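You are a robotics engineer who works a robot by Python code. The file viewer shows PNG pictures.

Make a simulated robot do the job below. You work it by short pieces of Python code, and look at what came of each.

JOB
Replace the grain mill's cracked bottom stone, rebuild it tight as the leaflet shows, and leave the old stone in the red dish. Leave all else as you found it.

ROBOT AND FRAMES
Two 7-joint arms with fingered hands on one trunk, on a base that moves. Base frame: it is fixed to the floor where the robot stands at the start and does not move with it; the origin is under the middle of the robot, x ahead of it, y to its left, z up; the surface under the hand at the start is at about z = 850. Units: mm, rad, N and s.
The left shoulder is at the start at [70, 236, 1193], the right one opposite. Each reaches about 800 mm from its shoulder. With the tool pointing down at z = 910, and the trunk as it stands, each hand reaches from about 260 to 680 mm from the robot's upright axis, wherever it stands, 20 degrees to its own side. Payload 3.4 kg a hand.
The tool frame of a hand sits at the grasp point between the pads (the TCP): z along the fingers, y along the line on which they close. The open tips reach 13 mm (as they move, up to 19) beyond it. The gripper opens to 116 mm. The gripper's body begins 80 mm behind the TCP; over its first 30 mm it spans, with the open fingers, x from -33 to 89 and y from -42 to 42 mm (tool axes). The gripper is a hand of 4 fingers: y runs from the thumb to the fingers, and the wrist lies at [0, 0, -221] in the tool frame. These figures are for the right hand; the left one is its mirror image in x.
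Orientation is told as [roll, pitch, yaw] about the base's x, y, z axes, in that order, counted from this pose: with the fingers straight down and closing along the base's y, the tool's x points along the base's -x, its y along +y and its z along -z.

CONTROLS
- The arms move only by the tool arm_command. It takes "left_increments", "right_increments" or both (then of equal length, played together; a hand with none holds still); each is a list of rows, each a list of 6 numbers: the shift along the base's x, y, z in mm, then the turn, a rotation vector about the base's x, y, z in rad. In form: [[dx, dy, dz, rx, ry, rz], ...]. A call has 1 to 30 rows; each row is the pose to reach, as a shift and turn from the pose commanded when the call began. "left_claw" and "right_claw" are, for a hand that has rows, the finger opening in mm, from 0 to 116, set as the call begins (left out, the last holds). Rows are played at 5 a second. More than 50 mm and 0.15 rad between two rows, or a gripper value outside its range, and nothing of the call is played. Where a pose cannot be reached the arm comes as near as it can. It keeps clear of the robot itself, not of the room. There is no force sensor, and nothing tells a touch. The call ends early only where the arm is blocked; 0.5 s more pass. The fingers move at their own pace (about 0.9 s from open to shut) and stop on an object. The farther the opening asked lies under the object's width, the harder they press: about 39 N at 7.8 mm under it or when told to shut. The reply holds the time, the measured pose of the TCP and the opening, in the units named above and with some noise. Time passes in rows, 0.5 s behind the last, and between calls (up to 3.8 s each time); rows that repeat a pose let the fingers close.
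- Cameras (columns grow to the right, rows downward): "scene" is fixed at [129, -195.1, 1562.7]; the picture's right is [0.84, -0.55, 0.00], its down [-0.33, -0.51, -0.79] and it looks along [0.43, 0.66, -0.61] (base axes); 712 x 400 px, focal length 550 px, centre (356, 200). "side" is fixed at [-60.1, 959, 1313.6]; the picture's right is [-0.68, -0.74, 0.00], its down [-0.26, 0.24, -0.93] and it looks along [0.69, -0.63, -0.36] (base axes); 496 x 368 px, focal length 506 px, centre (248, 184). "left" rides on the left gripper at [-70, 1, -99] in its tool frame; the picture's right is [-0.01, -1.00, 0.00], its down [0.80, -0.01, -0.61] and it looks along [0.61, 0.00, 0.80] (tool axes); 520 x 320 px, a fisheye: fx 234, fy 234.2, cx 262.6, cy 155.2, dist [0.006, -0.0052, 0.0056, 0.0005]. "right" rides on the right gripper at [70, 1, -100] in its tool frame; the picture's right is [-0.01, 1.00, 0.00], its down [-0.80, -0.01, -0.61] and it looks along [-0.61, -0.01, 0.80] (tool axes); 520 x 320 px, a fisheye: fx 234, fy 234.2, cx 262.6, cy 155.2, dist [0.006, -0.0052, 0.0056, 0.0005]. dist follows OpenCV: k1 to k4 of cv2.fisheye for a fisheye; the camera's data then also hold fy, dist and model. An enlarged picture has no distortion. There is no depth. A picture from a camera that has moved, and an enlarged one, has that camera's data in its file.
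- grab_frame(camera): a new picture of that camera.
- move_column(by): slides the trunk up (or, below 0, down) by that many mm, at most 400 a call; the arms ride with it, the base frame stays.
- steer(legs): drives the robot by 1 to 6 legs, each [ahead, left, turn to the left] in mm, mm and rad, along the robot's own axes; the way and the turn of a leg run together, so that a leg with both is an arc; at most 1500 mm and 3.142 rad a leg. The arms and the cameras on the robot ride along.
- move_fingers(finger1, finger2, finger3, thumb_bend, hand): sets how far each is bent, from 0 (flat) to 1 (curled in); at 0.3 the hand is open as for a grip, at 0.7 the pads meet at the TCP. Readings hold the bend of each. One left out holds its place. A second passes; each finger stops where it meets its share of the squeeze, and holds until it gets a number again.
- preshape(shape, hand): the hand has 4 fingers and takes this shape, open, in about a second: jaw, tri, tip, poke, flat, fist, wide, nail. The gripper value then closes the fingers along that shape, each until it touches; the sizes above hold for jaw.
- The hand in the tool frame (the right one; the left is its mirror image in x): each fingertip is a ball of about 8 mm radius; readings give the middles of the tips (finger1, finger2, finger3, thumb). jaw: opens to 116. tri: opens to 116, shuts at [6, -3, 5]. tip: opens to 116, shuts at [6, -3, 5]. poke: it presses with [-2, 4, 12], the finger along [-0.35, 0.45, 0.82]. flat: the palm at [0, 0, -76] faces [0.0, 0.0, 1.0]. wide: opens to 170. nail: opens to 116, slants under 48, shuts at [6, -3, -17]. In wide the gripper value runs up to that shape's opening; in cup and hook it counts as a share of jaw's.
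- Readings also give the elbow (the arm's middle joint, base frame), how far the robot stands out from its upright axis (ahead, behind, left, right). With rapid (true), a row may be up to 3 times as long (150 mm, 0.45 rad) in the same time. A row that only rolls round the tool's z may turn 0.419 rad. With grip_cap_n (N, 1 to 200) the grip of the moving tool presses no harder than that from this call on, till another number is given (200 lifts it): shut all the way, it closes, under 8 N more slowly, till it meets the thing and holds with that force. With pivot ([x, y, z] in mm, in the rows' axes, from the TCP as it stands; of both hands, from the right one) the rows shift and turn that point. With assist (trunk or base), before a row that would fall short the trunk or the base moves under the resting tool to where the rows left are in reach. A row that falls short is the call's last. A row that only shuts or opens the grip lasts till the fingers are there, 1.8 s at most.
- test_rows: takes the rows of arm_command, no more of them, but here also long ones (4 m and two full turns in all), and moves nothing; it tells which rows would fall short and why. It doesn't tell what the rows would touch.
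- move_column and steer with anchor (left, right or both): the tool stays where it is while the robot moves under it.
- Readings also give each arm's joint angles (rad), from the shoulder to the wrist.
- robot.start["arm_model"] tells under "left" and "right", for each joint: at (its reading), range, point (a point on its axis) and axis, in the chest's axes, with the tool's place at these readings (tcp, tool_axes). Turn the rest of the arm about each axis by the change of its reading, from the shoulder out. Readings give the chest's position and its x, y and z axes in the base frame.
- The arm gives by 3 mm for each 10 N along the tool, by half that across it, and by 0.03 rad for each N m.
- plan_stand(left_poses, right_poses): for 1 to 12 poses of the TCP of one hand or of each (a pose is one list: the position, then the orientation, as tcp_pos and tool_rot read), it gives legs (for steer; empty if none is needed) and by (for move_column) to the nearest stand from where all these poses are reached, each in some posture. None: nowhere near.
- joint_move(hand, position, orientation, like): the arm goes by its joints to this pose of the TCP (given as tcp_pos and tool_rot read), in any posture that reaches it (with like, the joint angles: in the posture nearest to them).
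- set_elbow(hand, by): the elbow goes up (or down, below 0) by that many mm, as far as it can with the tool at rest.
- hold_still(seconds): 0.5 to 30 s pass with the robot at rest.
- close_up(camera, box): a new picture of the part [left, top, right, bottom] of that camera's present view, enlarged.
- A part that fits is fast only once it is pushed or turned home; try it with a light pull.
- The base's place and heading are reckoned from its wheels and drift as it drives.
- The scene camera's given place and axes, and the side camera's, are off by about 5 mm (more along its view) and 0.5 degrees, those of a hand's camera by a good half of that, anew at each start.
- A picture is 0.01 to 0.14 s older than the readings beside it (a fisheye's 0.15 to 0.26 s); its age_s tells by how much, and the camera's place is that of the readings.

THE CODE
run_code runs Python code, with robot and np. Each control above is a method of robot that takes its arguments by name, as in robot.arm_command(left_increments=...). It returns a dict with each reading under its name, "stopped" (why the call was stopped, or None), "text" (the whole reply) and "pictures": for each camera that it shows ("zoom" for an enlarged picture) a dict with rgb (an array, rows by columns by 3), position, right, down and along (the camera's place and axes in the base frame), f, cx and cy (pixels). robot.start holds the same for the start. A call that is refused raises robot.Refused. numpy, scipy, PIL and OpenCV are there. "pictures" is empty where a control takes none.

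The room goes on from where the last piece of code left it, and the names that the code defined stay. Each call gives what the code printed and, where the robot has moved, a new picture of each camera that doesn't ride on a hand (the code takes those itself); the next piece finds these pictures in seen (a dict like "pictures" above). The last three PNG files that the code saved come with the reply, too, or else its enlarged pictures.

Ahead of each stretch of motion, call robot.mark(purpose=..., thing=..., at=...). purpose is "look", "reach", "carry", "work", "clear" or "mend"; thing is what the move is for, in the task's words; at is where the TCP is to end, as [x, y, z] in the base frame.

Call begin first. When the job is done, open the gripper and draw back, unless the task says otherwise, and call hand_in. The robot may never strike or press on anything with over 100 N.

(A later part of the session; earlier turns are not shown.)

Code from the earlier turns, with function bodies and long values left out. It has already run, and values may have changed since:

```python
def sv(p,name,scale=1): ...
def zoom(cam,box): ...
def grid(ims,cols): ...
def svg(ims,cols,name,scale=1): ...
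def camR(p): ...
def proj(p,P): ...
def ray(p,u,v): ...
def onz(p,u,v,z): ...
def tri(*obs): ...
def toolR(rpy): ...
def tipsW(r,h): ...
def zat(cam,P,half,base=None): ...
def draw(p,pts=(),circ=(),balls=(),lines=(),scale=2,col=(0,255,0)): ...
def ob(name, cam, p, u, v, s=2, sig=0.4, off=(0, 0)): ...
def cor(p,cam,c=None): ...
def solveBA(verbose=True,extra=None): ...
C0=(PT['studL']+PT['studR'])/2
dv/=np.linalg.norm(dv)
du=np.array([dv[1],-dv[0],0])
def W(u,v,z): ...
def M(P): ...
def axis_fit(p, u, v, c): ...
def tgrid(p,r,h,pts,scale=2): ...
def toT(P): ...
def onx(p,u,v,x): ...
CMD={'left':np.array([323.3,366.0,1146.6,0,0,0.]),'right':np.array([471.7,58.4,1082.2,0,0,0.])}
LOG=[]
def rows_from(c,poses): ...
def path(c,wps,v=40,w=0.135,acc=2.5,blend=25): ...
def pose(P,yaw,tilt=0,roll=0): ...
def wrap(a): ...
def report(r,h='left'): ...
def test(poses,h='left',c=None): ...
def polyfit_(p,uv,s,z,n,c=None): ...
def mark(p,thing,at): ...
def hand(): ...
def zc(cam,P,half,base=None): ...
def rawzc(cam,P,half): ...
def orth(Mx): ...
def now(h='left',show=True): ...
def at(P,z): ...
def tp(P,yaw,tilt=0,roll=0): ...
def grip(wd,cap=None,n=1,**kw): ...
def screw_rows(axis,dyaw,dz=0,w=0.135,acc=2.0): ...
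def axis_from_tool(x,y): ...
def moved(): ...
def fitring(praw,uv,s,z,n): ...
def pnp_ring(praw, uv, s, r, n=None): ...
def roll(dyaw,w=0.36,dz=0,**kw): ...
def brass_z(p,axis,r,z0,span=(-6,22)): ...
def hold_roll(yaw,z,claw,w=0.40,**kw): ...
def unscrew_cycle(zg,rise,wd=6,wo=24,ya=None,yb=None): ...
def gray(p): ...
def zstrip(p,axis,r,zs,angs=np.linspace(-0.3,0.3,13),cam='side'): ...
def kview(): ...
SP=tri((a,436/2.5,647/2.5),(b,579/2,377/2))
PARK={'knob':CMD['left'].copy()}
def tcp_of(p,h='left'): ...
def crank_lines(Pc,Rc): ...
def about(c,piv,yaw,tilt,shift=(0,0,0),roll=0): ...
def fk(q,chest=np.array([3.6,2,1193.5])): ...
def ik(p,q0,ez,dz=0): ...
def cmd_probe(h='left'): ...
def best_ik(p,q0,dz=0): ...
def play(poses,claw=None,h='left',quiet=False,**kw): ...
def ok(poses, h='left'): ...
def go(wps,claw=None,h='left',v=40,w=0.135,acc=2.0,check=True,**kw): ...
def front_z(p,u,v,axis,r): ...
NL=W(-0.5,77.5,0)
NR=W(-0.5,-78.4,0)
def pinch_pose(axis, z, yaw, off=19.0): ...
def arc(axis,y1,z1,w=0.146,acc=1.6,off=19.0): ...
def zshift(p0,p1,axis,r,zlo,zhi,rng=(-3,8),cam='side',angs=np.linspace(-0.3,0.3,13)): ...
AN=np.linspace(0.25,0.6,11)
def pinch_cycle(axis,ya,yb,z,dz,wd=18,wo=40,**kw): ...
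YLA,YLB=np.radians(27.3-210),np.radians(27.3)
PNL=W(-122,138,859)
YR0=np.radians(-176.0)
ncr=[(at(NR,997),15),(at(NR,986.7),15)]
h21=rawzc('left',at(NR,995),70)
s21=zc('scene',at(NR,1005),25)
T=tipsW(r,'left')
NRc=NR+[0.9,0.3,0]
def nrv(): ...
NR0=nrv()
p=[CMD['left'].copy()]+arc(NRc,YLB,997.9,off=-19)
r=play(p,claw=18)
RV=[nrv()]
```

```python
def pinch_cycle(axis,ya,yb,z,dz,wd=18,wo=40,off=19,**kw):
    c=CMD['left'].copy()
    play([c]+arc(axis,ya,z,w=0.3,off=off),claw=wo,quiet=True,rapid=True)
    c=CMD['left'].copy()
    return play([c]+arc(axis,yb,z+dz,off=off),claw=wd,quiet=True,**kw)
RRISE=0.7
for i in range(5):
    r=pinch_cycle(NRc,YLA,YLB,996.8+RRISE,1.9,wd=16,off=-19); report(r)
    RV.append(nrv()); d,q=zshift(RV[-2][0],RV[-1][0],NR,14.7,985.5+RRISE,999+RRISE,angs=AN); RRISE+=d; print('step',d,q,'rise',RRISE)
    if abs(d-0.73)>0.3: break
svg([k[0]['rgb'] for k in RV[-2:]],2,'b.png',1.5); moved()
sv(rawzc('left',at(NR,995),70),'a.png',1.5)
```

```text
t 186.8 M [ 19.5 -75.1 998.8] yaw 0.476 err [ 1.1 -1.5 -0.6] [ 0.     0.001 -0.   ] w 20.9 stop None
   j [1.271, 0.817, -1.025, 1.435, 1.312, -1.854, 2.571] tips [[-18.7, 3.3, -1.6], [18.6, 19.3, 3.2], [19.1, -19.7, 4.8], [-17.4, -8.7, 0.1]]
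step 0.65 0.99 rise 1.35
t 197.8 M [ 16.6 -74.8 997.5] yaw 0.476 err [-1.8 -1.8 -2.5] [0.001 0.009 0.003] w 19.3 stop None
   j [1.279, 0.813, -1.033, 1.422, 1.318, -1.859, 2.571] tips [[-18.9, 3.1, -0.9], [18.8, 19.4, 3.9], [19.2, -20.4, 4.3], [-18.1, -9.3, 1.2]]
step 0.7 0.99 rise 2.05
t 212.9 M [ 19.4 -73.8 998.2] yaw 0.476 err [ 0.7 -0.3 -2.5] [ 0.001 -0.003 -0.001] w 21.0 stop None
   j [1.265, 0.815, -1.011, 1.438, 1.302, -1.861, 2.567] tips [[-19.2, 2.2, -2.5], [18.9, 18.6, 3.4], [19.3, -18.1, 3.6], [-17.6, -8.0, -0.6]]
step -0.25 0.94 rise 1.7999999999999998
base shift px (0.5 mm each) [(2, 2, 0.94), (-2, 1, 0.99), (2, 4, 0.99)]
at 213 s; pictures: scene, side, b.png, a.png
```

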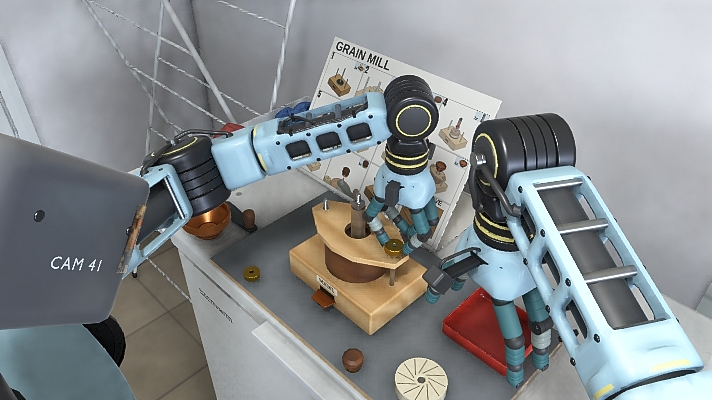

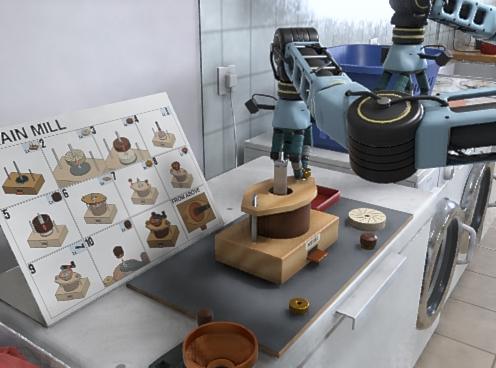

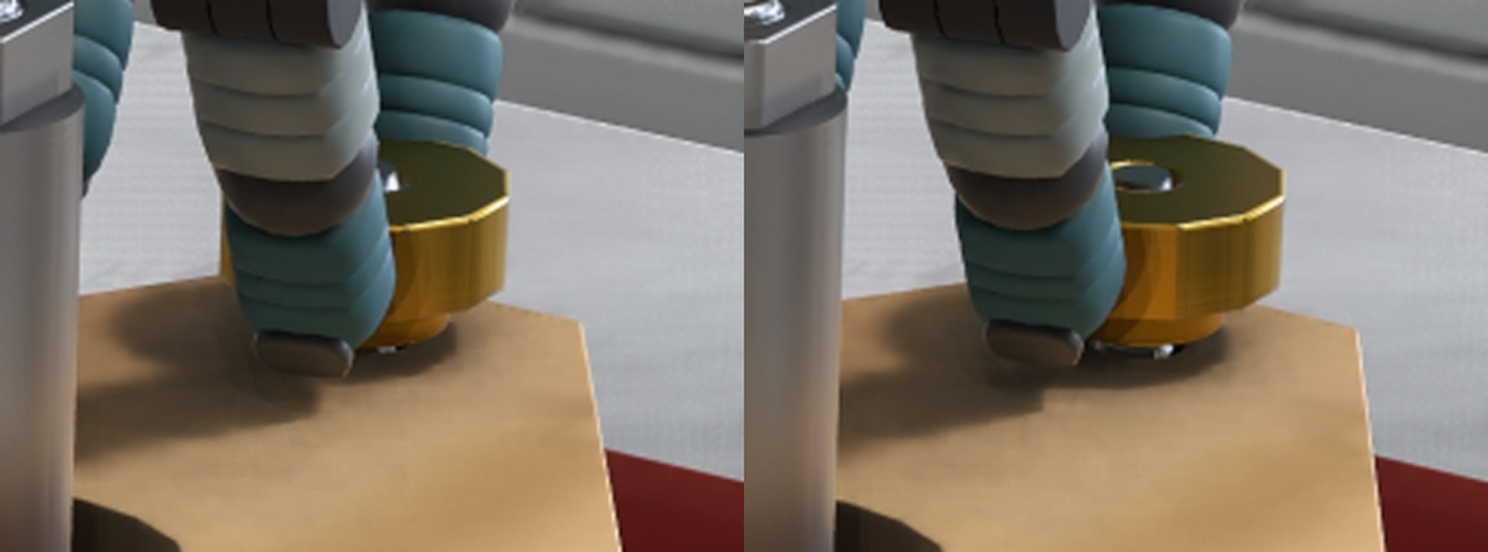

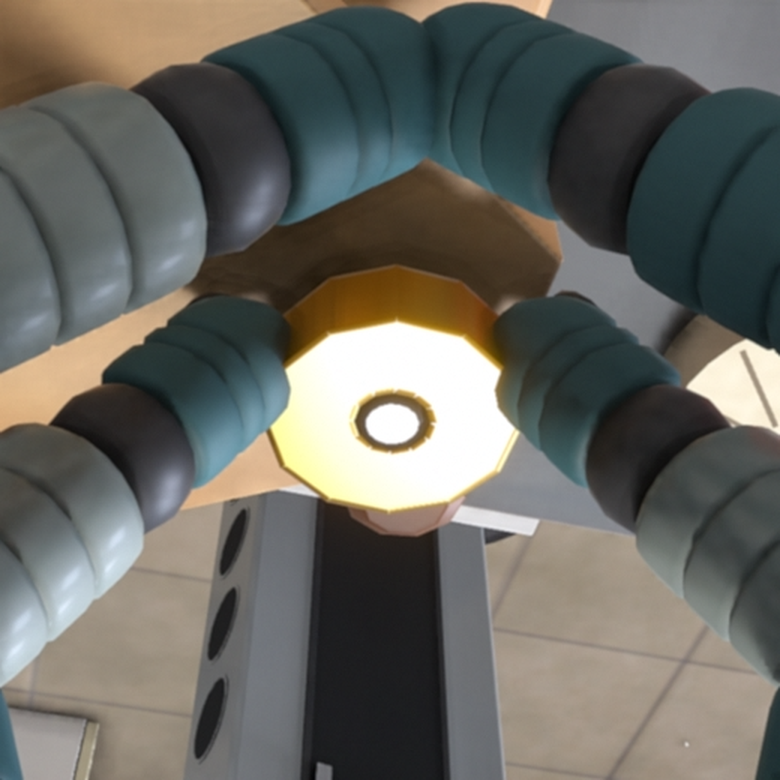

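```python
for c,h,x in LOG[-8:]:
    print(x['clock'],'%.2f'%c[5],(np.array(x['left_tcp_pos'])-c[:3]).round(1),x['left_gripper_width'],x['left_fingertips'],x['left_joint angles'],x['left_elbow'])
    print([l for l in x['text'].split('\n') if not l.startswith(('left_','right_','clock','chest','stands','robot x','trunk'))])
MA=zoom('scene',[312,185,412,260]); MB=zoom('side',[240,145,320,212])
sv({'rgb':draw(cor(MA,'scene'),pts=[at(NL,1000.2),at(NR,1000.2),SP[0]],scale=2)},'a.png'); sv({'rgb':draw(cor(MB,'side'),pts=[at(NL,1000.2),at(NR,1000.2),SP[0]],scale=3)},'b.png')
```

```text
165.1 -3.07 [-0.8 -1.5  0.5] 41.7 [[-18.8, 29.5, 4.9], [18.9, 28.6, 5.1], [19.5, -28.8, 4.4], [-18.5, -28.8, 4.9]] [1.314, 0.942, -1.136, 1.634, 1.436, -1.799, -0.857] [250.7, 440.7, 1153.6]
["left joints allow a turn about the tool's z of: [2.094, -3.84]"]
171.9 0.48 [ 1.  -0.6 -0.6] 17.9 [[-18.9, 17.6, 4.1], [18.9, 17.9, 5.7], [19.4, -20.9, 5.6], [-17.9, -16.8, 4.3]] [1.262, 0.808, -1.011, 1.426, 1.302, -1.862, 2.566] [272.8, 417.0, 1143.4]
["left joints allow a turn about the tool's z of: [5.585, -0.524]"]
175.9 -3.19 [-1.9 -2.1 -0.2] 39.4 [[-18.4, 27.7, 4.5], [19.5, 26.7, 4.2], [19.1, -28.3, 4.3], [-17.1, -28.0, 5.0]] [1.34, 0.953, -1.164, 1.634, 1.452, -1.787, -0.976] [248.4, 443.8, 1158.5]
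["left joints allow a turn about the tool's z of: [1.92, -4.014]"]
186.8 0.48 [ 1.1 -1.5 -0.6] 20.9 [[-18.7, 3.3, -1.6], [18.6, 19.3, 3.2], [19.1, -19.7, 4.8], [-17.4, -8.7, 0.1]] [1.271, 0.817, -1.025, 1.435, 1.312, -1.854, 2.571] [269.8, 419.2, 1145.0]
["left joints allow a turn about the tool's z of: [5.585, -0.349]"]
191.0 -3.19 [-0.3 -0.5 -0.4] 39.8 [[-19.4, 28.1, 4.6], [19.2, 29.1, 4.0], [19.6, -28.5, 5.2], [-18.2, -27.9, 5.3]] [1.323, 0.946, -1.152, 1.627, 1.438, -1.789, -0.983] [249.6, 442.3, 1156.8]
["left joints allow a turn about the tool's z of: [1.92, -4.014]"]
197.8 0.48 [-1.8 -1.8 -2.5] 19.3 [[-18.9, 3.1, -0.9], [18.8, 19.4, 3.9], [19.2, -20.4, 4.3], [-18.1, -9.3, 1.2]] [1.279, 0.813, -1.033, 1.422, 1.318, -1.859, 2.571] [270.5, 417.2, 1144.9]
["left joints allow a turn about the tool's z of: [5.585, -0.524]"]
202.0 -3.19 [-1.5 -1.9  0.5] 40.6 [[-19.2, 27.1, 3.4], [19.0, 28.0, 3.7], [19.1, -28.6, 4.3], [-18.2, -27.8, 4.7]] [1.321, 0.949, -1.15, 1.635, 1.44, -1.789, -0.977] [247.8, 441.5, 1163.8]
["left joints allow a turn about the tool's z of: [1.92, -4.014]"]
212.9 0.48 [ 0.7 -0.3 -2.5] 21.0 [[-19.2, 2.2, -2.5], [18.9, 18.6, 3.4], [19.3, -18.1, 3.6], [-17.6, -8.0, -0.6]] [1.265, 0.815, -1.011, 1.438, 1.302, -1.861, 2.567] [271.8, 417.8, 1141.5]
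["left joints allow a turn about the tool's z of: [5.585, -0.349]"]
at 213 s; pictures: a.png, b.png
```

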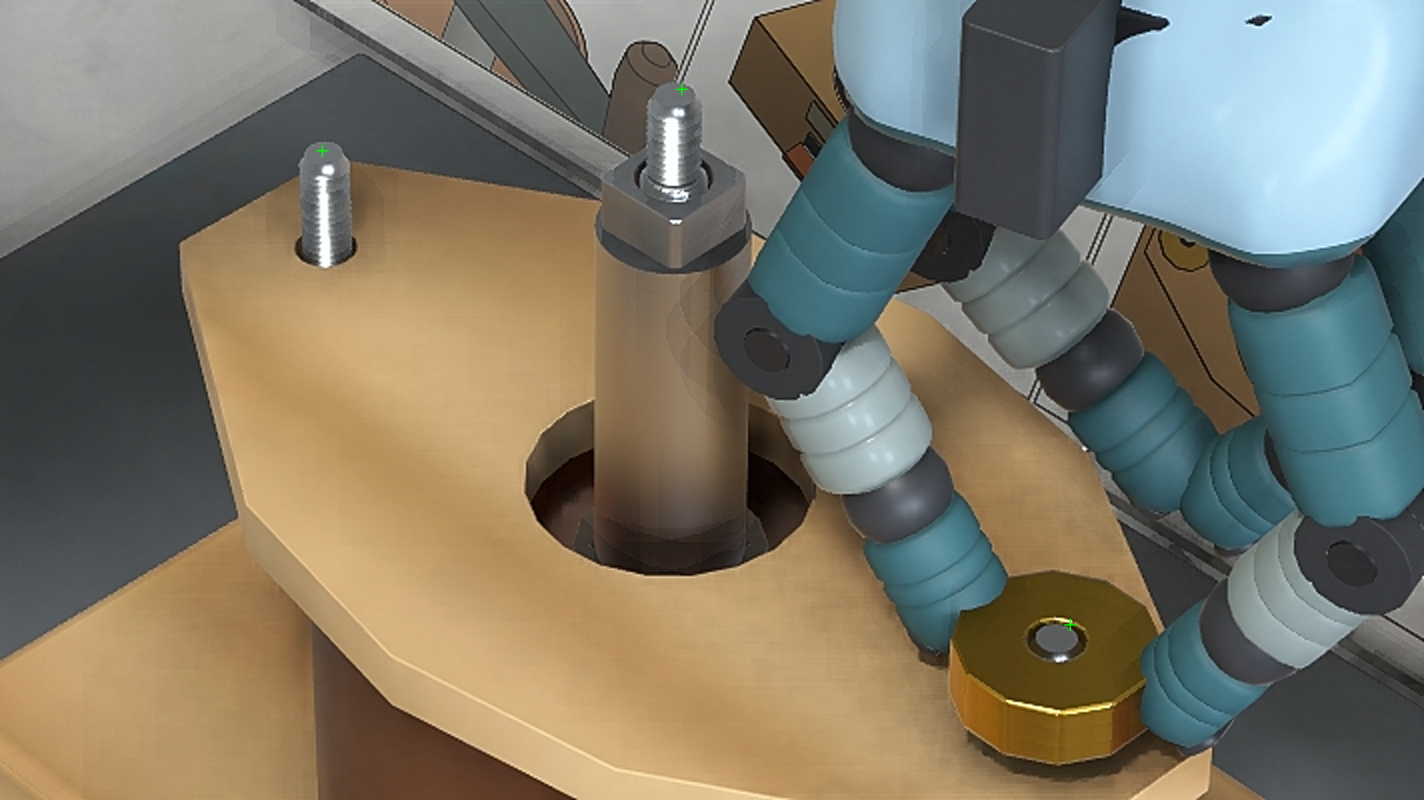

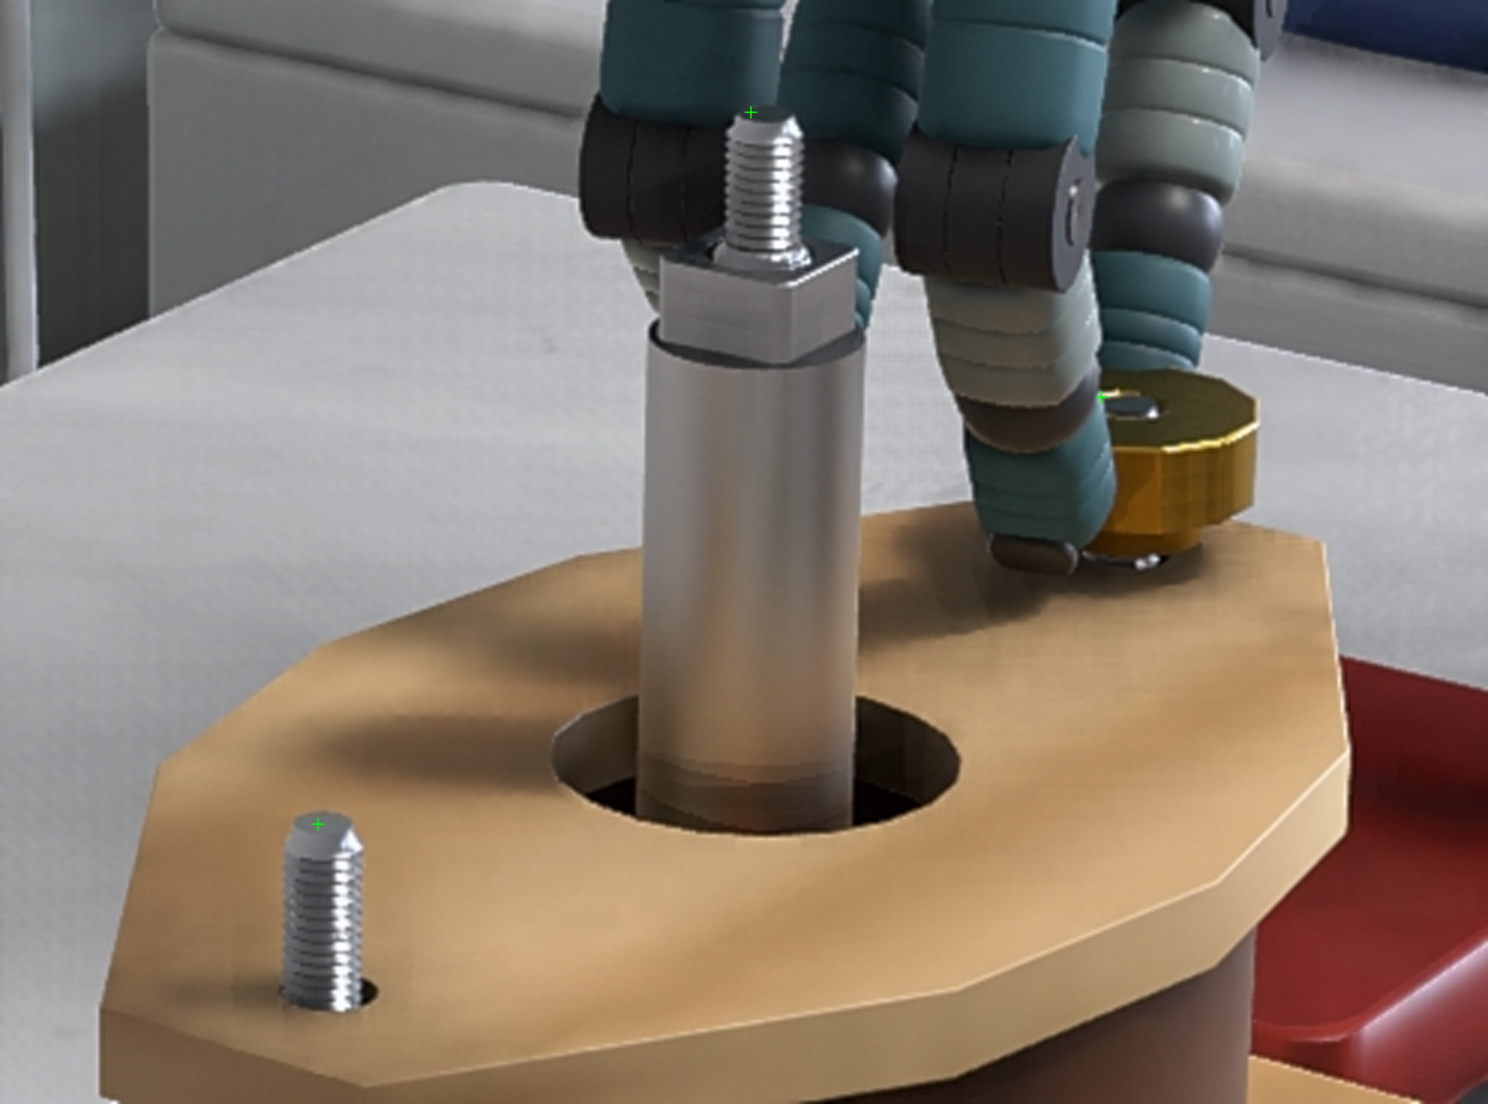

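```python
ma=cor(MA,'scene'); mb=cor(MB,'side')
TL_,e1=tri((ma,324/2,153/2),(mb,324/3,825/3)); TS_,e2=tri((ma,675/2,97/2),(mb,765/3,115/3)); TR_,e3=tri((ma,1056/2,637/2),(mb,1127/3,405/3))
print(M(TL_),M(TS_),M(TR_),e1,e2,e3)
NL=at(TL_,0); NR=at(TR_,0); AX=at(TS_,0)
d=TL_-TR_; PS2=np.arctan2(d[1],d[0])-np.pi/2; print(np.degrees(PS2),np.linalg.norm(d))
print(polyfit_(ma,[(950,645),(964,679),(1003,703),(1060,714),(1112,701),(1005,577),(1055,571),(1106,580),(1145,605)],2,999.9,12))
print(np.degrees(YLB))
```

```text
[  -0.733   76.959 1000.1  ] [  -2.235   -1.022 1053.7  ] [  -3.729  -78.493 1000.   ] [0.1 0.1] [0.1 0.1] [0.1 0.1]
11.237662356554193 155.48102778152708
(array([522. , 288.3]), array([14.8, 15.4, 15.2, 15.2, 14.5, 14.9, 14.8, 15.2, 15.3]), array([ 151. ,  178.7, -154.2, -123.1,  -92.3,   82.2,   53.5,   24.9,   -3.3]), np.float64(-3.7))
27.3
at 213 s; pictures: none, as the robot has not moved
```

```python
NRc=NR+[0.7,0.5,0]; RRISE=2.75
REFB=zoom('side',[205,225,345,290])
c=CMD['left'].copy()
play([c]+arc(NRc,np.radians(-168.7),996.8+RRISE,w=0.3,off=-19),claw=40,quiet=True,rapid=True)
hA=rawzc('left',at(NR,997),70)
c=CMD['left'].copy()
r=play([c]+arc(NRc,np.radians(31),996.8+RRISE+1.3,off=-19),claw=0,grip_cap_n=20)
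RV.append(nrv()); print(zshift(RV[-2][0],RV[-1][0],NR,14.7,985.5+RRISE,999+RRISE,angs=AN))
svg([k[0]['rgb'] for k in RV[-2:]],2,'b.png',1.5); moved()
svg([hA['rgb'],rawzc('left',at(NR,997),70)['rgb']],2,'a.png',1.5)
```

```text
t 227.8 M [  13.8  -74.1 1000.3] yaw 0.541 err [-0.8 -2.3 -0.5] [ 0.002 -0.001  0.004] w 5.3 stop None
   j [1.265, 0.822, -1.007, 1.454, 1.309, -1.869, 2.646] tips [[-18.7, 5.4, 4.2], [18.6, 18.8, 3.6], [19.0, -19.1, 4.2], [-18.4, -3.8, 4.0]]
(0.7, 0.99)
base shift px (0.5 mm each) [(0, 0, 1.0), (0, 0, 1.0), (0, 3, 0.99)]
at 228 s; pictures: scene, side, b.png, a.png
```

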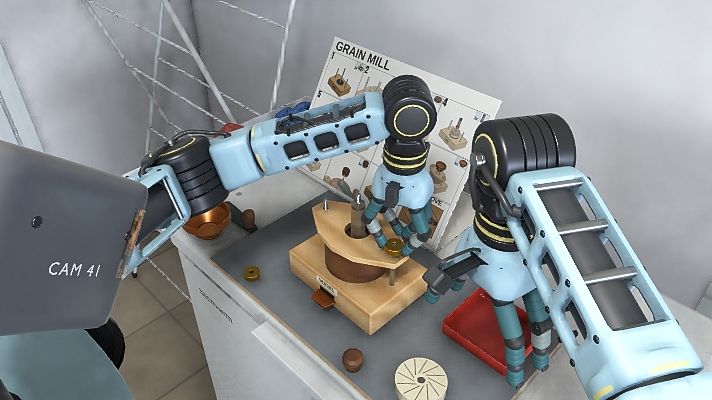

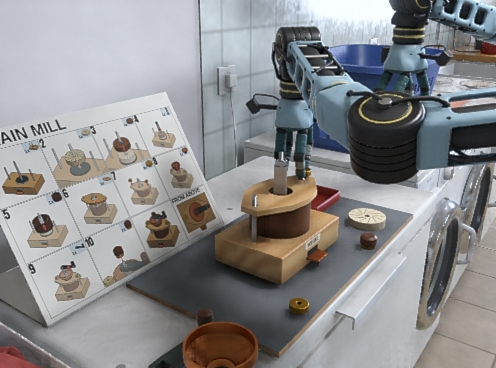

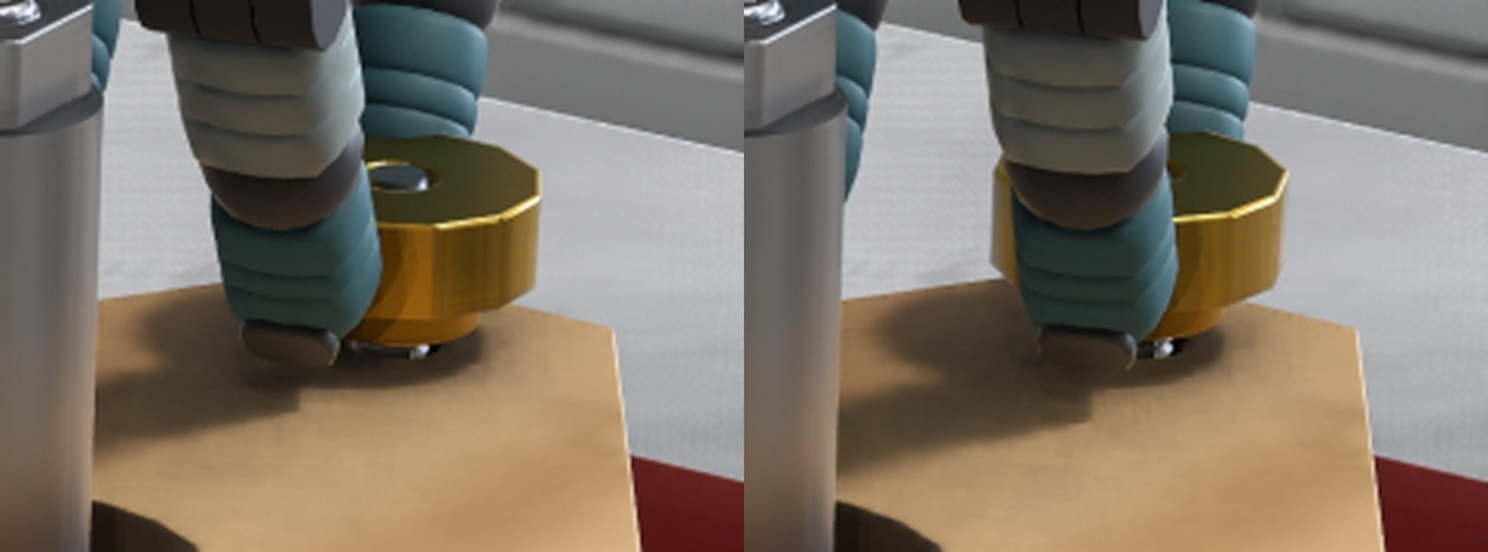

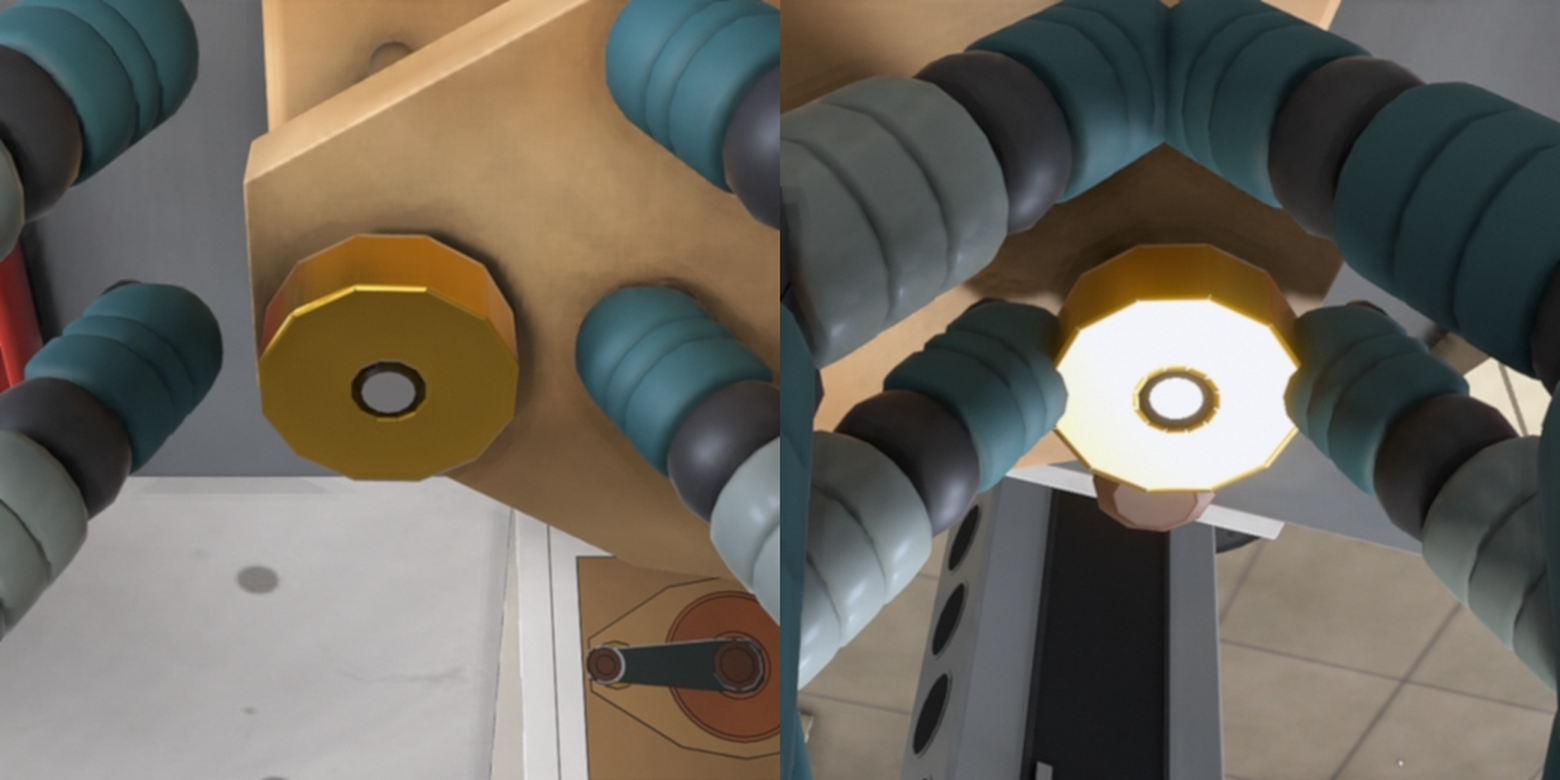

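```python
RRISE+=0.7
c=CMD['left'].copy()
play([c]+arc(NRc,np.radians(31-120),996.8+RRISE,w=0.3,off=-19),claw=40,quiet=True,rapid=True)
c=CMD['left'].copy()
r=play([c]+arc(NRc,np.radians(31),996.8+RRISE+1.8,off=-19),claw=0,grip_cap_n=20)
RV.append(nrv()); print(zshift(RV[-2][0],RV[-1][0],NR,14.7,985.5+RRISE,999+RRISE,angs=AN))
svg([k[0]['rgb'] for k in RV[-2:]],2,'b.png',1.5); moved()
```

```text
t 239.9 M [  15.2  -73.8 1001.9] yaw 0.541 err [ 0.5 -1.7 -0.1] [0.001 0.003 0.006] w 8.1 stop None
   j [1.281, 0.829, -1.033, 1.449, 1.328, -1.859, 2.649] tips [[-19.6, 4.8, 4.8], [19.3, 19.5, 3.9], [18.6, -18.7, 4.5], [-18.0, -5.4, 3.0]]
(1.55, 0.99)
base shift px (0.5 mm each) [(0, 0, 0.99), (0, 0, 1.0), (0, 6, 0.99)]
at 241 s; pictures: scene, side, b.png
```

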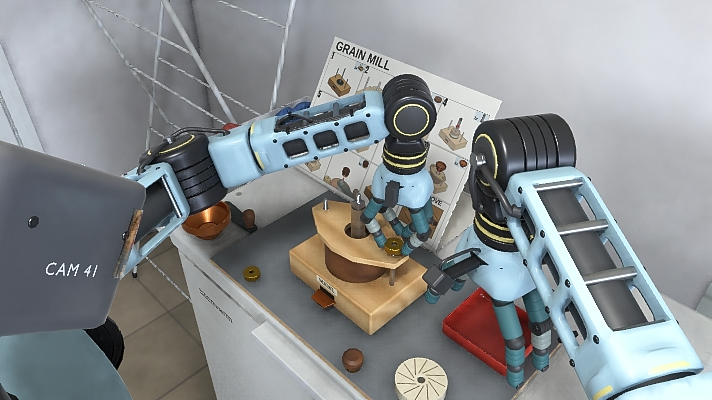

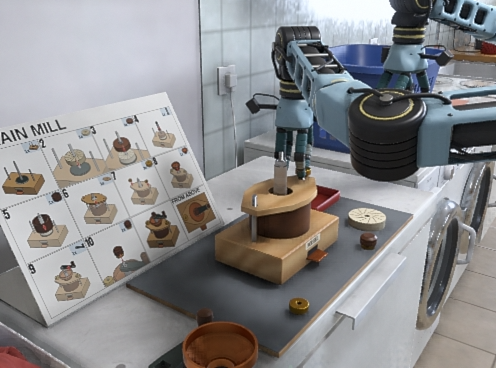

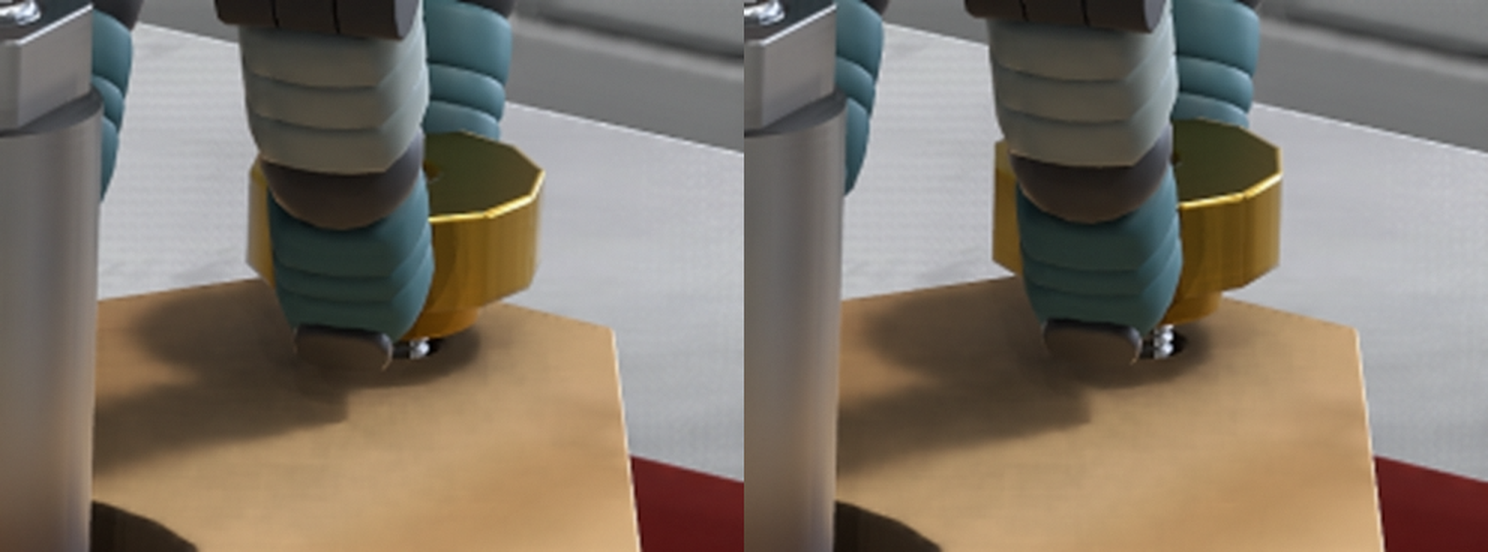

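```python
PNR=W(-122,198,859); YRP=np.radians(31)
mark('carry','right brass nut to a free place on the mat',pinch_pose(PNR,874,YRP,-19))
c=CMD['left'].copy(); c[2]=1026
r=go([(c,7),pinch_pose(W(-110,-85,0),1035,YRP,-19),pinch_pose(W(-130,40,0),1030,YRP,-19),pinch_pose(PNR,950,YRP,-19),pinch_pose(PNR,893,YRP,-19),(pinch_pose(PNR,874.0,YRP,-19),6)])
PARK['nutR']=CMD['left'].copy()
sv(zc('side',at(PNR,868),28),'a.png',2); sv(rawzc('left',at(PNR,870),70),'b.png',1.5)
```

```text
t 245.7 M [-104.3  201.7  875.4] yaw 0.541 err [ 0.2 -2.4  1.4] [-0.001  0.002 -0.   ] w 8.1 stop None
   j [0.874, 1.676, -1.208, 1.669, 1.606, -1.236, 2.114] tips [[-19.6, 4.8, 4.8], [19.3, 19.5, 3.9], [18.6, -18.7, 4.5], [-18.0, -5.4, 3.0]]
at 246 s; pictures: scene, side, a.png, b.png
```

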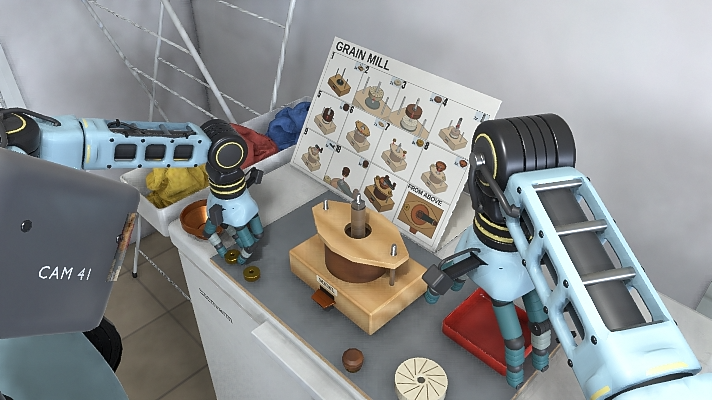

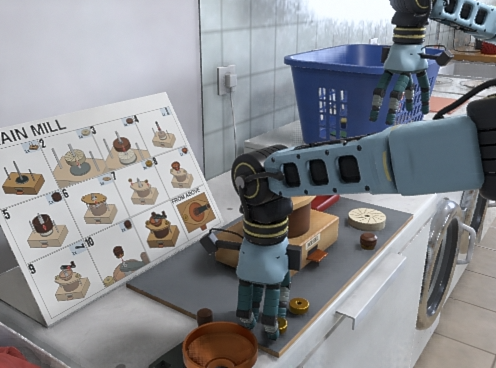

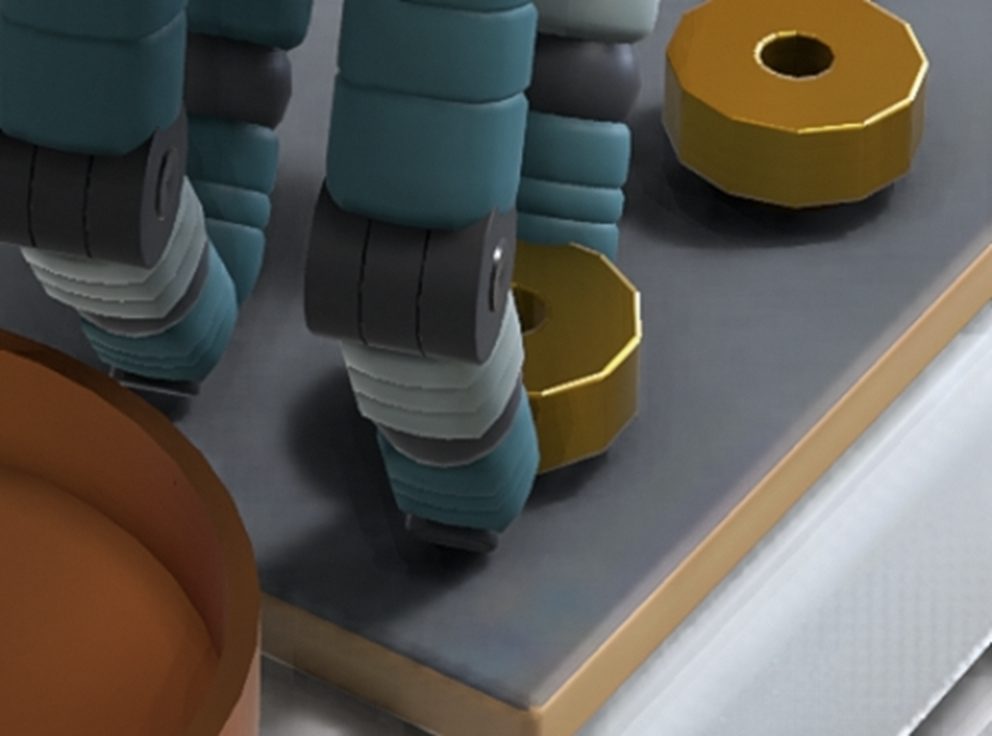

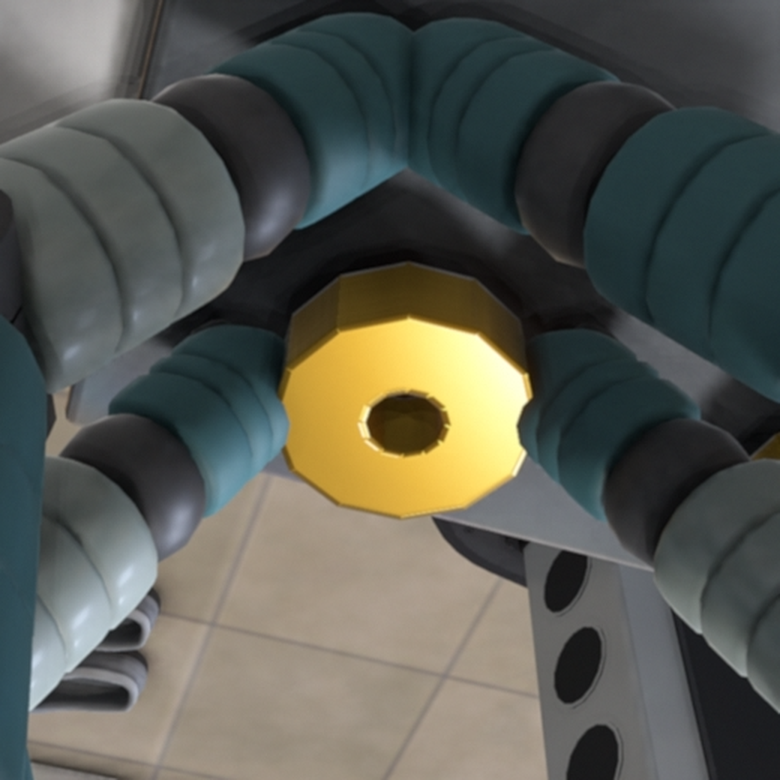

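```python
def finger(y,zt=5.0):
    K=np.array([27.,-80]); T=np.array([y,zt]); d=T-K; D=min(np.linalg.norm(d),94.9)
    a=np.arctan2(d[0],d[1])+np.arccos((46**2+D*D-49**2)/(2*46*D)); Mj=K+46*np.array([np.sin(a),np.cos(a)])
    return K,Mj,T
def hand_balls(y1,y2=None):
    # y1: tip y of camera-side pair, y2: of far pair; returns points, radii, tags
    y2=y1 if y2 is None else y2; P=[];Rr=[];tag=[]
    for x,y in ((-19,y1),(19,y2)):
        K,Mj,T=finger(y)
        for s in (1,-1):
            for t in np.linspace(0,1,7): q=K+(Mj-K)*t; P.append([x,s*q[0],q[1]]); Rr.append(11.5); tag.append('prox')
            for t in np.linspace(0.15,1,8): q=Mj+(T-Mj)*t; P.append([x,s*q[0],q[1]]); Rr.append(10-2*t); tag.append('tip' if t>0.7 else 'mid')
    for x in np.linspace(-27,27,7):
        for y in np.linspace(-36,36,7):
            for z in (-86,-100,-117): P.append([x,y,z]); Rr.append(6); tag.append('body')
    for x in (-16,-8,0,8,16):
        for y in (-16,-8,0,8,16): P.append([x,y,-82]); Rr.append(6); tag.append('palm')
    for z in (-96,-106,-118): P.append([42,0,z]); Rr.append(8); tag.append('box')
    for x in (-40,-52,-64): P.append([x,0,-110]); Rr.append(8); tag.append('cam')
    P.append([-77,0,-110]); Rr.append(18); tag.append('cam')
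    for x in (-45,-60,-75): P.append([x,0,-133]); Rr.append(4); tag.append('cam')
    for z in (-145,-165,-185): P.append([0,0,z]); Rr.append(38); tag.append('wrist')
    P.append([0,0,-221]); Rr.append(55); tag.append('wrist')
    return np.array(P,float),np.array(Rr,float),np.array(tag)
def d_cyl(P,c,r,z0,z1):
    a=np.linalg.norm(P[:,:2]-c[:2],axis=1)-r; b=np.maximum(z0-P[:,2],P[:,2]-z1)
    return np.where((a>0)&(b>0),np.hypot(a,b),np.maximum(a,b))
def d_box(P,lo,hi):
    Q=np.c_[(P[:,:2]-C0[:2])@du[:2],(P[:,:2]-C0[:2])@dv[:2],P[:,2]]; d=np.maximum(np.array(lo)-Q,Q-np.array(hi))
    return np.where((d>0).any(1),np.linalg.norm(np.maximum(d,0),axis=1),d.max(1))
def clear(p,y,obst,y2=None):
    B,Rr,tag=hand_balls(y,y2); Pw=p[:3]+B@toolR(p[3:]).T; out=[]
    for n,f,skip in obst:
        d=f(Pw)-Rr
        if skip: d=np.where(np.isin(tag,skip),99,d)
        k=int(np.argmin(d)); out.append((round(float(d[k]),1),n,str(tag[k])))
    return sorted(out)
cyl=lambda c,r,z0,z1:(lambda P:d_cyl(P,np.array(c),r,z0,z1))
box=lambda lo,hi:(lambda P:d_box(P,lo,hi))
def mill_obst(sleeve=True):
    o=[('studL',cyl(NL,4,914,1000.2),None),('studR',cyl(NR,4,914,1000.2),None),('spindle',cyl(AX,5,914,1054),None),('base',box([-73,-101,859],[70,100,914]),None)]
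    if sleeve: o.append(('sleeve',cyl(AX,11.7,957,1039),None))
    return o
def held_pose(Cw,yaw,tilt,pt=(0,0,5.0)):
    p=pose([0,0,0],yaw,tilt); p[:3]=np.array(Cw)-toolR(p[3:])@np.array(pt); return p
res=[]
for th in range(-60,61,5):
    if abs(th)<10: continue
    for al in range(-90,91,10):
        for drop in (6,12,20):
            zc=972-drop-19*abs(np.sin(np.radians(th)))
            p=held_pose(at(AX,zc),PS2+np.radians(al),np.radians(th))
            c=clear(p,66,mill_obst()+[('casing',cyl(AX,55,914,972),['tip'])])
            c2=clear(p,58,mill_obst()+[('casing',cyl(AX,55,914,972),['tip'])])
            res.append((min(c[0][0],c2[0][0]+2),th,al,drop,c[:2],c2[0]))
res.sort(key=lambda x:-x[0])
for x in res[:25]: print(x)
```

```text
(1.0, -40, 0, 6, [(1.0, 'casing', 'mid'), (3.7, 'studR', 'mid')], (-1.0, 'casing', 'mid'))
(1.0, 40, 0, 6, [(1.0, 'casing', 'mid'), (3.7, 'studR', 'mid')], (-1.0, 'casing', 'mid'))
(0.8999999999999999, -35, -90, 6, [(1.8, 'casing', 'mid'), (8.0, 'studR', 'body')], (-1.1, 'casing', 'mid'))
(0.8999999999999999, -35, -80, 6, [(1.8, 'casing', 'mid'), (8.0, 'studR', 'body')], (-1.1, 'casing', 'mid'))
(0.8999999999999999, -35, -70, 6, [(0.9, 'studR', 'prox'), (1.8, 'casing', 'mid')], (-1.1, 'casing', 'mid'))
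(0.8999999999999999, -35, 0, 6, [(1.8, 'casing', 'mid'), (4.3, 'studR', 'mid')], (-1.1, 'casing', 'mid'))
(0.8999999999999999, -35, 70, 6, [(1.2, 'studL', 'prox'), (1.8, 'casing', 'mid')], (-1.1, 'casing', 'mid'))
(0.8999999999999999, -35, 80, 6, [(1.8, 'casing', 'mid'), (8.0, 'studL', 'body')], (-1.1, 'casing', 'mid'))
(0.8999999999999999, -35, 90, 6, [(1.8, 'casing', 'mid'), (8.0, 'studL', 'body')], (-1.1, 'casing', 'mid'))
(0.8999999999999999, 35, -90, 6, [(1.8, 'casing', 'mid'), (8.0, 'studL', 'body')], (-1.1, 'casing', 'mid'))
(0.8999999999999999, 35, -80, 6, [(1.8, 'casing', 'mid'), (8.0, 'studL', 'body')], (-1.1, 'casing', 'mid'))
(0.8999999999999999, 35, -70, 6, [(1.2, 'studL', 'prox'), (1.8, 'casing', 'mid')], (-1.1, 'casing', 'mid'))
(0.8999999999999999, 35, 0, 6, [(1.8, 'casing', 'mid'), (4.3, 'studR', 'mid')], (-1.1, 'casing', 'mid'))
(0.8999999999999999, 35, 70, 6, [(0.9, 'studR', 'prox'), (1.8, 'casing', 'mid')], (-1.1, 'casing', 'mid'))
(0.8999999999999999, 35, 80, 6, [(1.8, 'casing', 'mid'), (8.0, 'studR', 'body')], (-1.1, 'casing', 'mid'))
(0.8999999999999999, 35, 90, 6, [(1.8, 'casing', 'mid'), (8.0, 'studR', 'body')], (-1.1, 'casing', 'mid'))
(0.8, -30, -90, 6, [(1.8, 'casing', 'mid'), (6.3, 'spindle', 'box')], (-1.2, 'casing', 'mid'))
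(0.8, -30, -80, 6, [(1.8, 'casing', 'mid'), (6.3, 'spindle', 'box')], (-1.2, 'casing', 'mid'))
(0.8, -30, -70, 6, [(1.8, 'casing', 'mid'), (6.3, 'spindle', 'box')], (-1.2, 'casing', 'mid'))
(0.8, -30, -60, 6, [(1.8, 'casing', 'mid'), (2.7, 'studR', 'prox')], (-1.2, 'casing', 'mid'))
(0.8, -30, 0, 6, [(1.8, 'casing', 'mid'), (5.1, 'studR', 'mid')], (-1.2, 'casing', 'mid'))
(0.8, -30, 60, 6, [(1.8, 'casing', 'mid'), (3.1, 'studL', 'prox')], (-1.2, 'casing', 'mid'))
(0.8, -30, 70, 6, [(1.8, 'casing', 'mid'), (6.3, 'spindle', 'box')], (-1.2, 'casing', 'mid'))
(0.8, -30, 80, 6, [(1.8, 'casing', 'mid'), (6.3, 'spindle', 'box')], (-1.2, 'casing', 'mid'))
(0.8, -30, 90, 6, [(1.8, 'casing', 'mid'), (6.3, 'spindle', 'box')], (-1.2, 'casing', 'mid'))
at 246 s; pictures: none, as the robot has not moved
```

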